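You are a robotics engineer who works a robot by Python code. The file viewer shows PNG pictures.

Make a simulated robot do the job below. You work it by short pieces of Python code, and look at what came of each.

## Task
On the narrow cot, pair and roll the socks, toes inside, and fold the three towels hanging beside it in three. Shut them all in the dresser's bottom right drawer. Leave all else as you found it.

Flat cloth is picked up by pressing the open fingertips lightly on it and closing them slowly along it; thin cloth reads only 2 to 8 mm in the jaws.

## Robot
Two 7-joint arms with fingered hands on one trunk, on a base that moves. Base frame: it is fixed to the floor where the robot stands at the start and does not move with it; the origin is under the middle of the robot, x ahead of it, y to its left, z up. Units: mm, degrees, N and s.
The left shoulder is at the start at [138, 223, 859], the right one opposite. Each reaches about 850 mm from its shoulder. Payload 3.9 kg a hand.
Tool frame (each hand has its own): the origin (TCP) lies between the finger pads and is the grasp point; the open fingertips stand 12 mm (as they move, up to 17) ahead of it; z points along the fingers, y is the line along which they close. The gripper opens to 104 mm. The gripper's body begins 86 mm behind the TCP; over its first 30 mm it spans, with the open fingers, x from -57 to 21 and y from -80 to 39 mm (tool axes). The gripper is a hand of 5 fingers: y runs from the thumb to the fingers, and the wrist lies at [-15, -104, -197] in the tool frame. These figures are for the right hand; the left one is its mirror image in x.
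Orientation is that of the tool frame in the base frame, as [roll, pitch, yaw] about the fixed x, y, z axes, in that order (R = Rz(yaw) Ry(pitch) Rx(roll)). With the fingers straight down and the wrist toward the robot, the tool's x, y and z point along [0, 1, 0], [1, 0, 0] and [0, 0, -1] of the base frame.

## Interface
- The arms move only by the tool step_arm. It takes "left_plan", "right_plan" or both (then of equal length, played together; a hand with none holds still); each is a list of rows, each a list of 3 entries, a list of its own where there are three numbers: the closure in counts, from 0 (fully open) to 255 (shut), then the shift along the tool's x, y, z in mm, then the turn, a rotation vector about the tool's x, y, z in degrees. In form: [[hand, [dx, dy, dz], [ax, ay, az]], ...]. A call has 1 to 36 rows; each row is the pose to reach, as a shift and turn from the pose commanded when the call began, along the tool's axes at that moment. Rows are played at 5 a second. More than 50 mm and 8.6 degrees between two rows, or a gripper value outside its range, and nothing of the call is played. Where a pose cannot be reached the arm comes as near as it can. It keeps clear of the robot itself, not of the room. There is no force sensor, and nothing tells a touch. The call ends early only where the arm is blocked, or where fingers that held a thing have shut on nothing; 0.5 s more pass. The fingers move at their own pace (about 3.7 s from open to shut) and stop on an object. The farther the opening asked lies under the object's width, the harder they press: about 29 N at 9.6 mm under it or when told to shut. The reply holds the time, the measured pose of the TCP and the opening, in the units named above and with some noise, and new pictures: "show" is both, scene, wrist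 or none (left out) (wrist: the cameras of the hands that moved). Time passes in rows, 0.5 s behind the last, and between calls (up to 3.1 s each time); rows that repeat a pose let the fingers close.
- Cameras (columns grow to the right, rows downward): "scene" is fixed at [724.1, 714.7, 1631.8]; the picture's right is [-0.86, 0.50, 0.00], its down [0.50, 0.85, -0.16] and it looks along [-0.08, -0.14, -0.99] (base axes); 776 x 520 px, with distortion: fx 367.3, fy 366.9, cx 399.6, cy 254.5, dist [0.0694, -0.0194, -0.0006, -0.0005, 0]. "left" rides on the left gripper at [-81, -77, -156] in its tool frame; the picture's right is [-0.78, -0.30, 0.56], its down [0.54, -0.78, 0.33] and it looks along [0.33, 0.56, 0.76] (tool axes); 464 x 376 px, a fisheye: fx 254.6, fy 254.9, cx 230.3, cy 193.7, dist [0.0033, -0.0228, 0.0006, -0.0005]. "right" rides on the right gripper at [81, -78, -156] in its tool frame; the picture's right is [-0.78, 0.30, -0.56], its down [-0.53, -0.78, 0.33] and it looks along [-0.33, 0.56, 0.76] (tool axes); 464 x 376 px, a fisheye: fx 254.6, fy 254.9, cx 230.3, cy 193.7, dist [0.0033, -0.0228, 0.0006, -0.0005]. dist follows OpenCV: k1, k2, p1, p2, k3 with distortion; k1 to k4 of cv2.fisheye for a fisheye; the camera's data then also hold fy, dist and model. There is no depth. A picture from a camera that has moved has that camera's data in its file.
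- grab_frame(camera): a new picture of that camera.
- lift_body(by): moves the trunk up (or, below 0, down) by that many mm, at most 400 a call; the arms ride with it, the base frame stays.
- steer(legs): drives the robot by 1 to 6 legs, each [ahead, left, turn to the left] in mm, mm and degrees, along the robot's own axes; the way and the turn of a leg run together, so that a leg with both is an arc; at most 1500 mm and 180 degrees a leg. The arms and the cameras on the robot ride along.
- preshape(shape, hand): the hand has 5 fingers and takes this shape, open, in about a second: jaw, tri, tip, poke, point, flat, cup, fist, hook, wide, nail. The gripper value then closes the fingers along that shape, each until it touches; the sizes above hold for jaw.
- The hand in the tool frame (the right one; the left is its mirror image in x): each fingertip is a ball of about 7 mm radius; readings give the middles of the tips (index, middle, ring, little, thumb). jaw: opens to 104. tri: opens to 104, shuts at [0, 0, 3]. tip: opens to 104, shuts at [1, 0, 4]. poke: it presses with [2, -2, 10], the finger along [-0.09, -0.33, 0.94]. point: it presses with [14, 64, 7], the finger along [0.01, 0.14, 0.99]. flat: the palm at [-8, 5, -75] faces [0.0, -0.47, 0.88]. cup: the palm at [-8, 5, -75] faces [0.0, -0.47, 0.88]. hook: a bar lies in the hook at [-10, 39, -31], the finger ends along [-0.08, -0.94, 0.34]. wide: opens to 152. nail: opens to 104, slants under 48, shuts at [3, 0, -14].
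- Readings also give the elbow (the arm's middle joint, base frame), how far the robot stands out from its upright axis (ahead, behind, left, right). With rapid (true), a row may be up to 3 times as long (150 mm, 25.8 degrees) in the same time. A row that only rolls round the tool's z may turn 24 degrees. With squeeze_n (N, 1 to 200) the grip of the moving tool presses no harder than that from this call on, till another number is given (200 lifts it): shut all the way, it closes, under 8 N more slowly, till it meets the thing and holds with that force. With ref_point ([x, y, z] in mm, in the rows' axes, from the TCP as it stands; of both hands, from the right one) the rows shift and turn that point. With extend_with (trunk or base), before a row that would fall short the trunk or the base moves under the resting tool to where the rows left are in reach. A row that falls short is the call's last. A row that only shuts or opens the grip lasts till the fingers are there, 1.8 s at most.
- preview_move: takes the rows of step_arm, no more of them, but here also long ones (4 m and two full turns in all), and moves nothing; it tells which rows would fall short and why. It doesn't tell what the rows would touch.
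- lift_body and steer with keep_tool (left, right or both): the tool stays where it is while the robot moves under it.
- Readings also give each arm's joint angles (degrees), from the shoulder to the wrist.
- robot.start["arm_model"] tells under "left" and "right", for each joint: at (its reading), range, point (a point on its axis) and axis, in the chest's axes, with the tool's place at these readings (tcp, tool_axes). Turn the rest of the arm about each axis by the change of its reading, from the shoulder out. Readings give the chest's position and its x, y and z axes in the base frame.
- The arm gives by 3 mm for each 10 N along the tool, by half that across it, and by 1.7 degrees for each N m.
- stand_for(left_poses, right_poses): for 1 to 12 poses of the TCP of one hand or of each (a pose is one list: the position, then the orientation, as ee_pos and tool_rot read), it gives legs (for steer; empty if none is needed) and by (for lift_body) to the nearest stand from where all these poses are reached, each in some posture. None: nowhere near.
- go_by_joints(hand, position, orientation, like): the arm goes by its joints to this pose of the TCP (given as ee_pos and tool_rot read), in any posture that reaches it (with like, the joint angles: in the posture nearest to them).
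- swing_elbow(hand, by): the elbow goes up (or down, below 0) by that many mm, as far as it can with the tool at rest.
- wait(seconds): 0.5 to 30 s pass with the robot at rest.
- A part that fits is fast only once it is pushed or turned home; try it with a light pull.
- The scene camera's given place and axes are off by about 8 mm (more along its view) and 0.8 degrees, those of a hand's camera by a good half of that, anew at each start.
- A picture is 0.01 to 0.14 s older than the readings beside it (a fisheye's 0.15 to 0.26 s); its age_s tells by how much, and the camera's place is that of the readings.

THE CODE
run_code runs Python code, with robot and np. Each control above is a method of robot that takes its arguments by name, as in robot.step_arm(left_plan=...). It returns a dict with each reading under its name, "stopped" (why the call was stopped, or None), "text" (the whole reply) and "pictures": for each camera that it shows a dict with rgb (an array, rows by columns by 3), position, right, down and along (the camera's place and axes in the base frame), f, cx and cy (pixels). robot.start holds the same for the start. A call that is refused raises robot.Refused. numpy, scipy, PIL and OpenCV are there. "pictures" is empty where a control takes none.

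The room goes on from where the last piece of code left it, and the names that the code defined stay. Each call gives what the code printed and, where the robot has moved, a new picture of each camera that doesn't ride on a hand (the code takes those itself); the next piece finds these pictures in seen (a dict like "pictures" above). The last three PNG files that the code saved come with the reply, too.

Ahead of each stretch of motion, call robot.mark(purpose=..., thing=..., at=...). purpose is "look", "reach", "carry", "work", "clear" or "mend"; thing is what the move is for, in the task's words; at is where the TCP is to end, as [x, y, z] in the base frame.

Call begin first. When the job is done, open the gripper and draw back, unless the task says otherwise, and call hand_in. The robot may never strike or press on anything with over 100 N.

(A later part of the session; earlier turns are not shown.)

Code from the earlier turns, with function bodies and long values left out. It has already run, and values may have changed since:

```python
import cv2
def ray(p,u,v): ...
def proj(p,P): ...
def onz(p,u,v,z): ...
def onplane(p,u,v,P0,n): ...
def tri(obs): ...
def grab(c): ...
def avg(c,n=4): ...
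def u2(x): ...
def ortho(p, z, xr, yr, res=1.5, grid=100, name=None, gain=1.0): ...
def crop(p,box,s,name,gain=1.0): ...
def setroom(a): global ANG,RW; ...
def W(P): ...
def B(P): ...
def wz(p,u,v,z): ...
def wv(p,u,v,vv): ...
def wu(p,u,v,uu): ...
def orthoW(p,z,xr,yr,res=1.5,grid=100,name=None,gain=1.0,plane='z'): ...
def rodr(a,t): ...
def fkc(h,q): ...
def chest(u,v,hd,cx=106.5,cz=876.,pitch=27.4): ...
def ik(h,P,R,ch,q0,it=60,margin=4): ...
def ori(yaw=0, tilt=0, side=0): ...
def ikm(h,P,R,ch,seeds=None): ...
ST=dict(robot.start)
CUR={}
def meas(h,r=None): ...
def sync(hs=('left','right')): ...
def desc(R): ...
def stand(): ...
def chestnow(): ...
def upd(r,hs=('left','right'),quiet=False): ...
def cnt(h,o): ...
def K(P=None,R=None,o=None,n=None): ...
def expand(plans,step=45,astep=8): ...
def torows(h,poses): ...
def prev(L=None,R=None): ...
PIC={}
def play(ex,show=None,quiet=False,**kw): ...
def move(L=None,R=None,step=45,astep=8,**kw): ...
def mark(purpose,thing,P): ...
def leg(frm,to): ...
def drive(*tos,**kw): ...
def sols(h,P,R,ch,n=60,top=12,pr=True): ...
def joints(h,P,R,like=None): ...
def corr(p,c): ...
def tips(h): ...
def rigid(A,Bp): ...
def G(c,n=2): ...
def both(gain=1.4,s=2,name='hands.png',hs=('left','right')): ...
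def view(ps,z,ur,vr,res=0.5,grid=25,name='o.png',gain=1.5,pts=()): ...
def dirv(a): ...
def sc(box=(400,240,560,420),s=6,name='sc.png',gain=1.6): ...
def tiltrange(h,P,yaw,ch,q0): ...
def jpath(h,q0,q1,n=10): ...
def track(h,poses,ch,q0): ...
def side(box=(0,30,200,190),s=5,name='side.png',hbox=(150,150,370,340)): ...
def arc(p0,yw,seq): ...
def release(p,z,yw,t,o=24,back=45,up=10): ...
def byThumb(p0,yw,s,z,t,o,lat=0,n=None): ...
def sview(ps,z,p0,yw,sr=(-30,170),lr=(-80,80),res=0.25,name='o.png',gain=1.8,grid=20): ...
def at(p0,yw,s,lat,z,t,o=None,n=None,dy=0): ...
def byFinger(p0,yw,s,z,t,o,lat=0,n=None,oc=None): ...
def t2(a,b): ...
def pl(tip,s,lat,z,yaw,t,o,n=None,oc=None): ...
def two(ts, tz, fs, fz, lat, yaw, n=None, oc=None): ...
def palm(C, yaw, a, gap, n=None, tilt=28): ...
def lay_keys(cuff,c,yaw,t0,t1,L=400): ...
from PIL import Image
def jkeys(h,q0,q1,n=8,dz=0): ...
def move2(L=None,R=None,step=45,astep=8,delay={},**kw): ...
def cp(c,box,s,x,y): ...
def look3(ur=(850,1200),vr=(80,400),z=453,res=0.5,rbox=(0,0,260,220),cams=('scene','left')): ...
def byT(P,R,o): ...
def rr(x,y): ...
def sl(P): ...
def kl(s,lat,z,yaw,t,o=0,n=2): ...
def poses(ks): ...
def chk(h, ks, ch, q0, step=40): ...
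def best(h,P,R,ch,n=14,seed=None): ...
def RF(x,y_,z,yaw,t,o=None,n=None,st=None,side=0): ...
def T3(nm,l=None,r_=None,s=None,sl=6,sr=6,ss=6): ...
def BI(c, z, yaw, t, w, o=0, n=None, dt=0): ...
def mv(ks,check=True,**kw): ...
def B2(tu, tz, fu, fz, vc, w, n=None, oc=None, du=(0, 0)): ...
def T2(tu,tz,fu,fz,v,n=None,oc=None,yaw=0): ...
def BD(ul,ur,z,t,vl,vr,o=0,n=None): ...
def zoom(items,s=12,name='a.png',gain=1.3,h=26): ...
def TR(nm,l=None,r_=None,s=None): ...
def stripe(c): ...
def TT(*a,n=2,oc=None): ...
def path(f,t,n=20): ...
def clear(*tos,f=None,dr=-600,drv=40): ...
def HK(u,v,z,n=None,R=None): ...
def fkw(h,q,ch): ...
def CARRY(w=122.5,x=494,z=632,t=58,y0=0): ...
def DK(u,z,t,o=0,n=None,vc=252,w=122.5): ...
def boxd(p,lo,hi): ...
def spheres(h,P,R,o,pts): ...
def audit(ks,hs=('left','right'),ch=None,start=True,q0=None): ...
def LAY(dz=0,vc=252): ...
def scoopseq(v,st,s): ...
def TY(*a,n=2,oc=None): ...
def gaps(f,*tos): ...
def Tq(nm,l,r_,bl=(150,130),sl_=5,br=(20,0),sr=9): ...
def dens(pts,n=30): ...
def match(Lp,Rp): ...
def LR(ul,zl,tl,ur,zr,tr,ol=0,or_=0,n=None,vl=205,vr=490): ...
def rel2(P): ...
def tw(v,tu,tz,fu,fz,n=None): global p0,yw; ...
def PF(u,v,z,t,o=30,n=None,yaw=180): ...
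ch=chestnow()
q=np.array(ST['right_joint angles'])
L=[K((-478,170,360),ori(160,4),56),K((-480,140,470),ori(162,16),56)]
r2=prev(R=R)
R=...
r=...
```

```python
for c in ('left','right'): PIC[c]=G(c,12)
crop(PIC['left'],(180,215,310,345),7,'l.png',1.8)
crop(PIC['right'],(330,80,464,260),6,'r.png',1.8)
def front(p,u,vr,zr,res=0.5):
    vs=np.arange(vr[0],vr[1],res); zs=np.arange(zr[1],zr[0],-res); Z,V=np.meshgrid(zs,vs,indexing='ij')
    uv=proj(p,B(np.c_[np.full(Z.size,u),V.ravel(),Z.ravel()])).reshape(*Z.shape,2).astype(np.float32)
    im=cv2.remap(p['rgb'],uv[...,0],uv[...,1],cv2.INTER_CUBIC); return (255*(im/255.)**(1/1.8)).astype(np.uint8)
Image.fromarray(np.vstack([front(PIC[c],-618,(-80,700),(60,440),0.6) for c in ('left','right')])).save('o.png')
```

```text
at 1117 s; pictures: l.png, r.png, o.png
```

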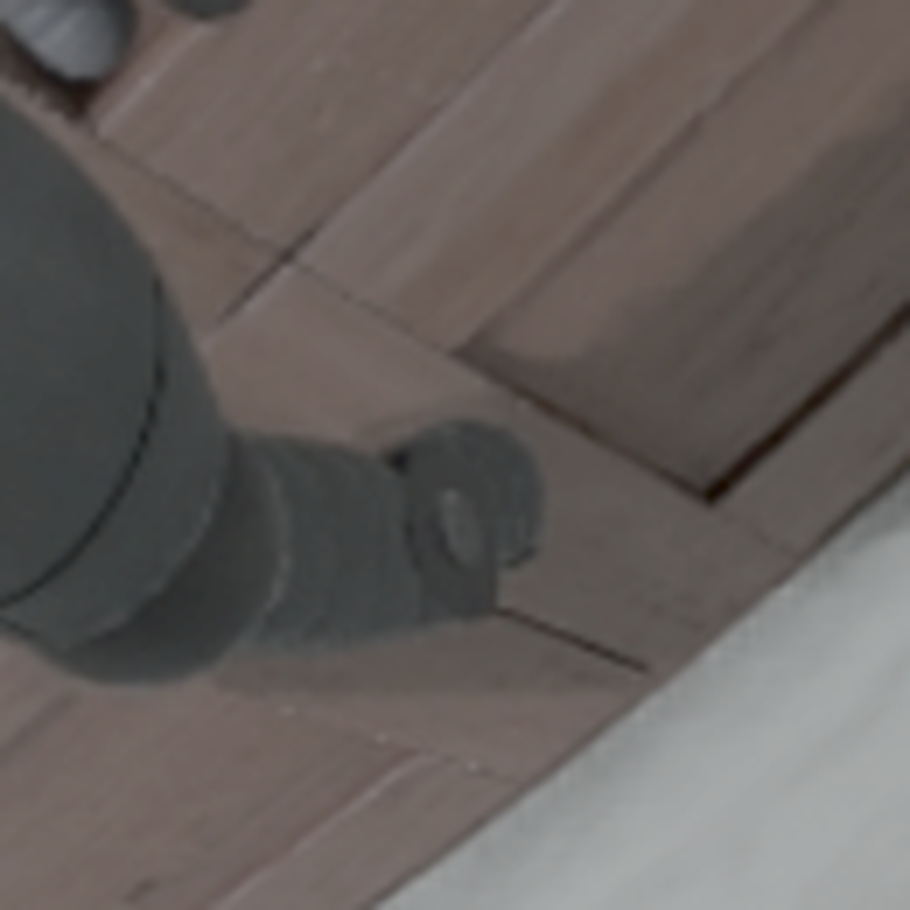

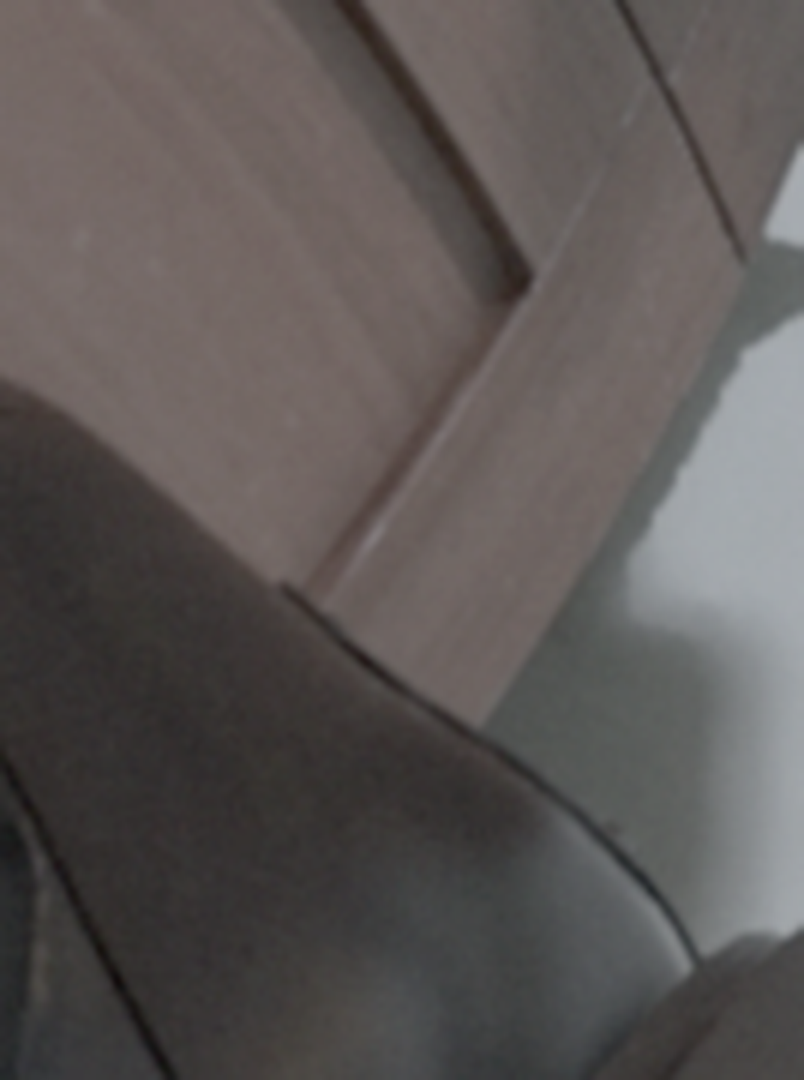

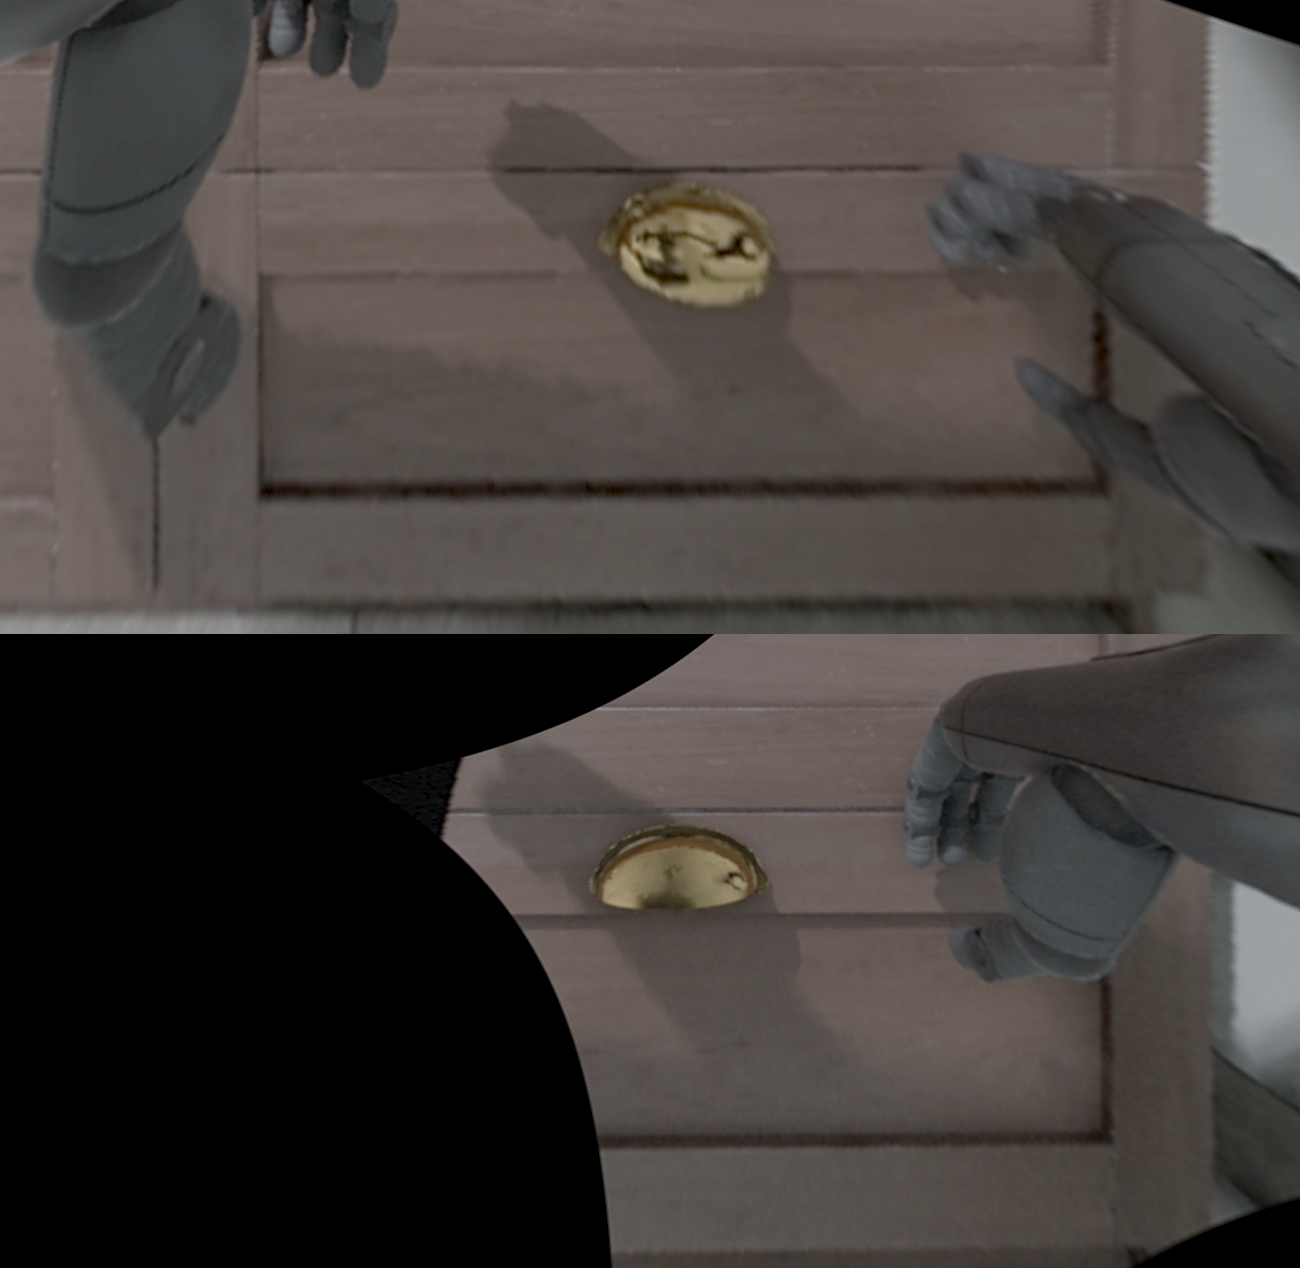

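```python
L=[K((-440,90,440),ori(170,14),104,5)]
R=[K((-520,462,325),ori(180,34),60,2),K((-430,440,420),ori(180,18),104,3)]
r=prev(L=L); r2=prev(R=R)
if 'every row' in r['text'] and 'every row' in r2['text']:
    mark('clear','bottom right drawer',R[-1]['P'])
    r=move2(L=L,R=R)
    both(1.8)
    PIC['scene']=G('scene',6); S_0=robot.start['pictures']['scene']['rgb']
    Image.fromarray(np.hstack([S_0,PIC['scene']['rgb']])).resize((1940,650),Image.LANCZOS).save('s.png')
    Image.fromarray(front(PIC['left'],-618,(-80,700),(60,620),0.7)).save('o.png')
    print(ST['left_opening'],ST['right_opening'])
```

```text
every row is in reach
left fingertips at the last pose, as now bent (base frame): [[-477.0, -84.0, 444.0], [-474.0, -101.0, 444.0], [-470.0, -117.0, 447.0], [-466.0, -132.0, 460.0], [-408.0, -75.0, 428.0]]
every row is in reach
right fingertips at the last pose, as now bent (base frame): [[-582.0, 232.0, 423.0], [-589.0, 247.0, 424.0], [-595.0, 264.0, 427.0], [-598.0, 278.0, 439.0], [-544.0, 254.0, 410.0]]
t=1119.2 stand=[ -39.3  146.3 -184.7] chestz=874.1
 left: P=[-440.6   89.5  439.5] err=[-0.6 -0.5 -0.5] yaw170 z[-0.24, 0.04, -0.97] open=99.9 elbow=[-329. -253.  621.] q=[54, 40, -94, 132, -27, -89, 88]
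 right: P=[-430.5  439.8  420.2] err=[-0.5 -0.2  0.2] yaw180 z[-0.31, -0.0, -0.95] open=96.8 elbow=[-138.  681.  729.] q=[24, 70, -61, 129, -38, -53, 100]
99.9 96.8
at 1126 s; pictures: scene, hands.png, s.png, o.png
```

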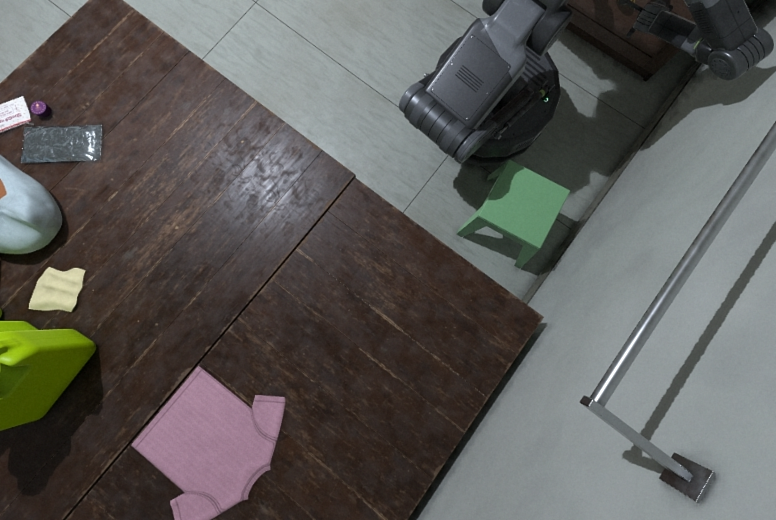

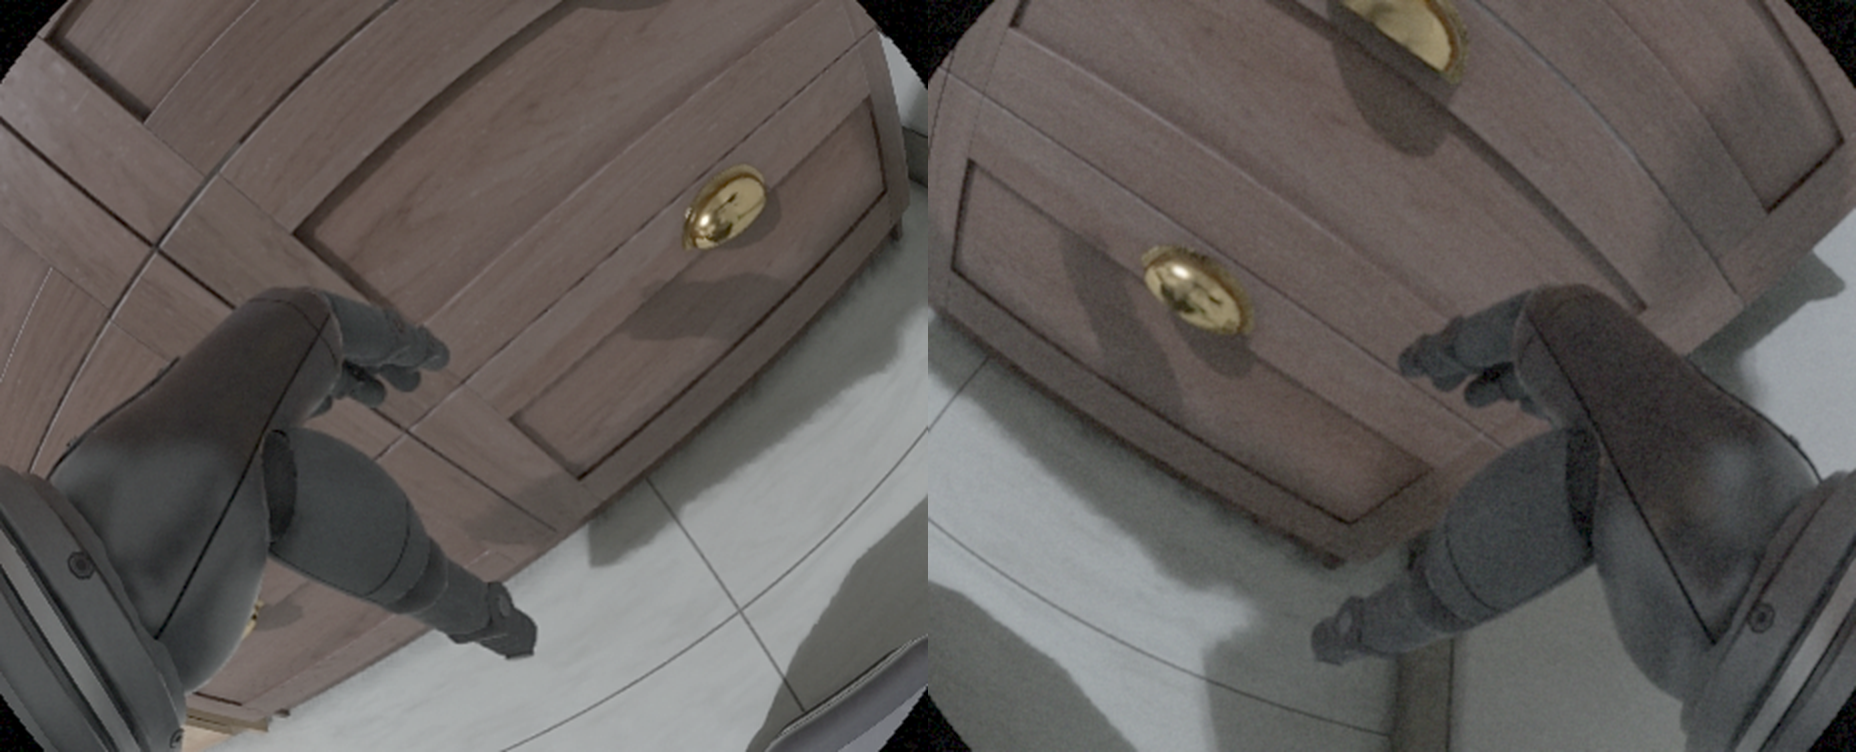

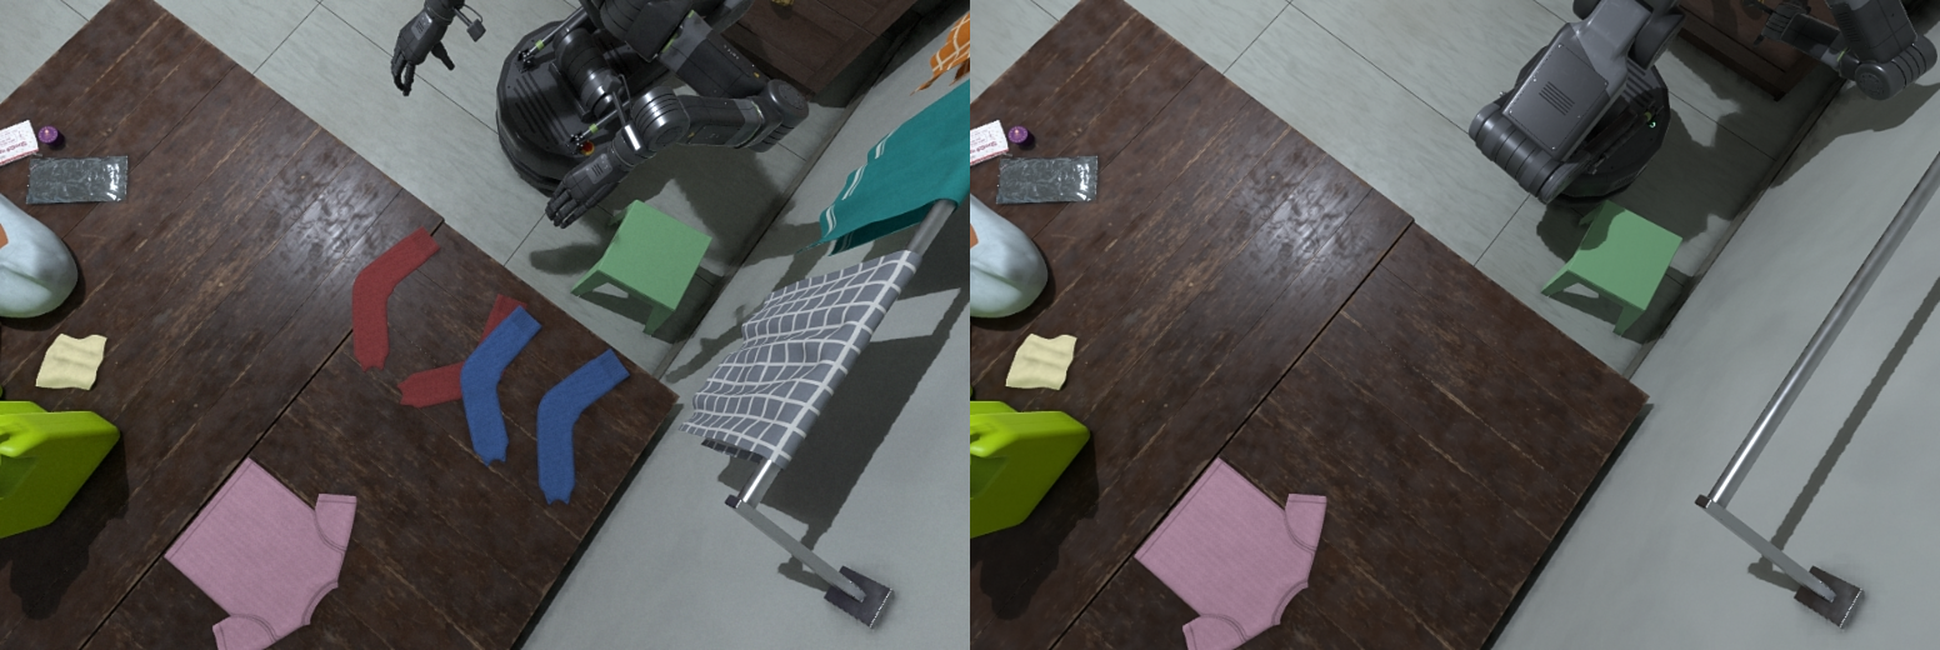

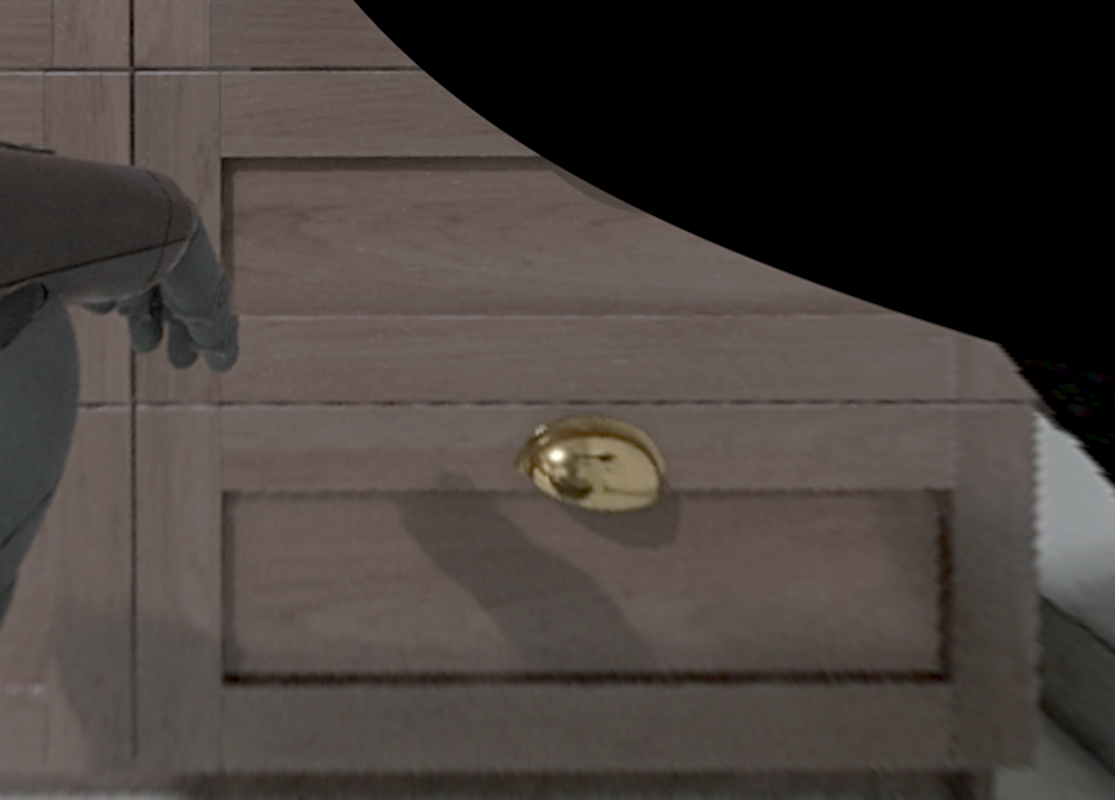

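Request:
hand_in()

```text
Handed in.
```

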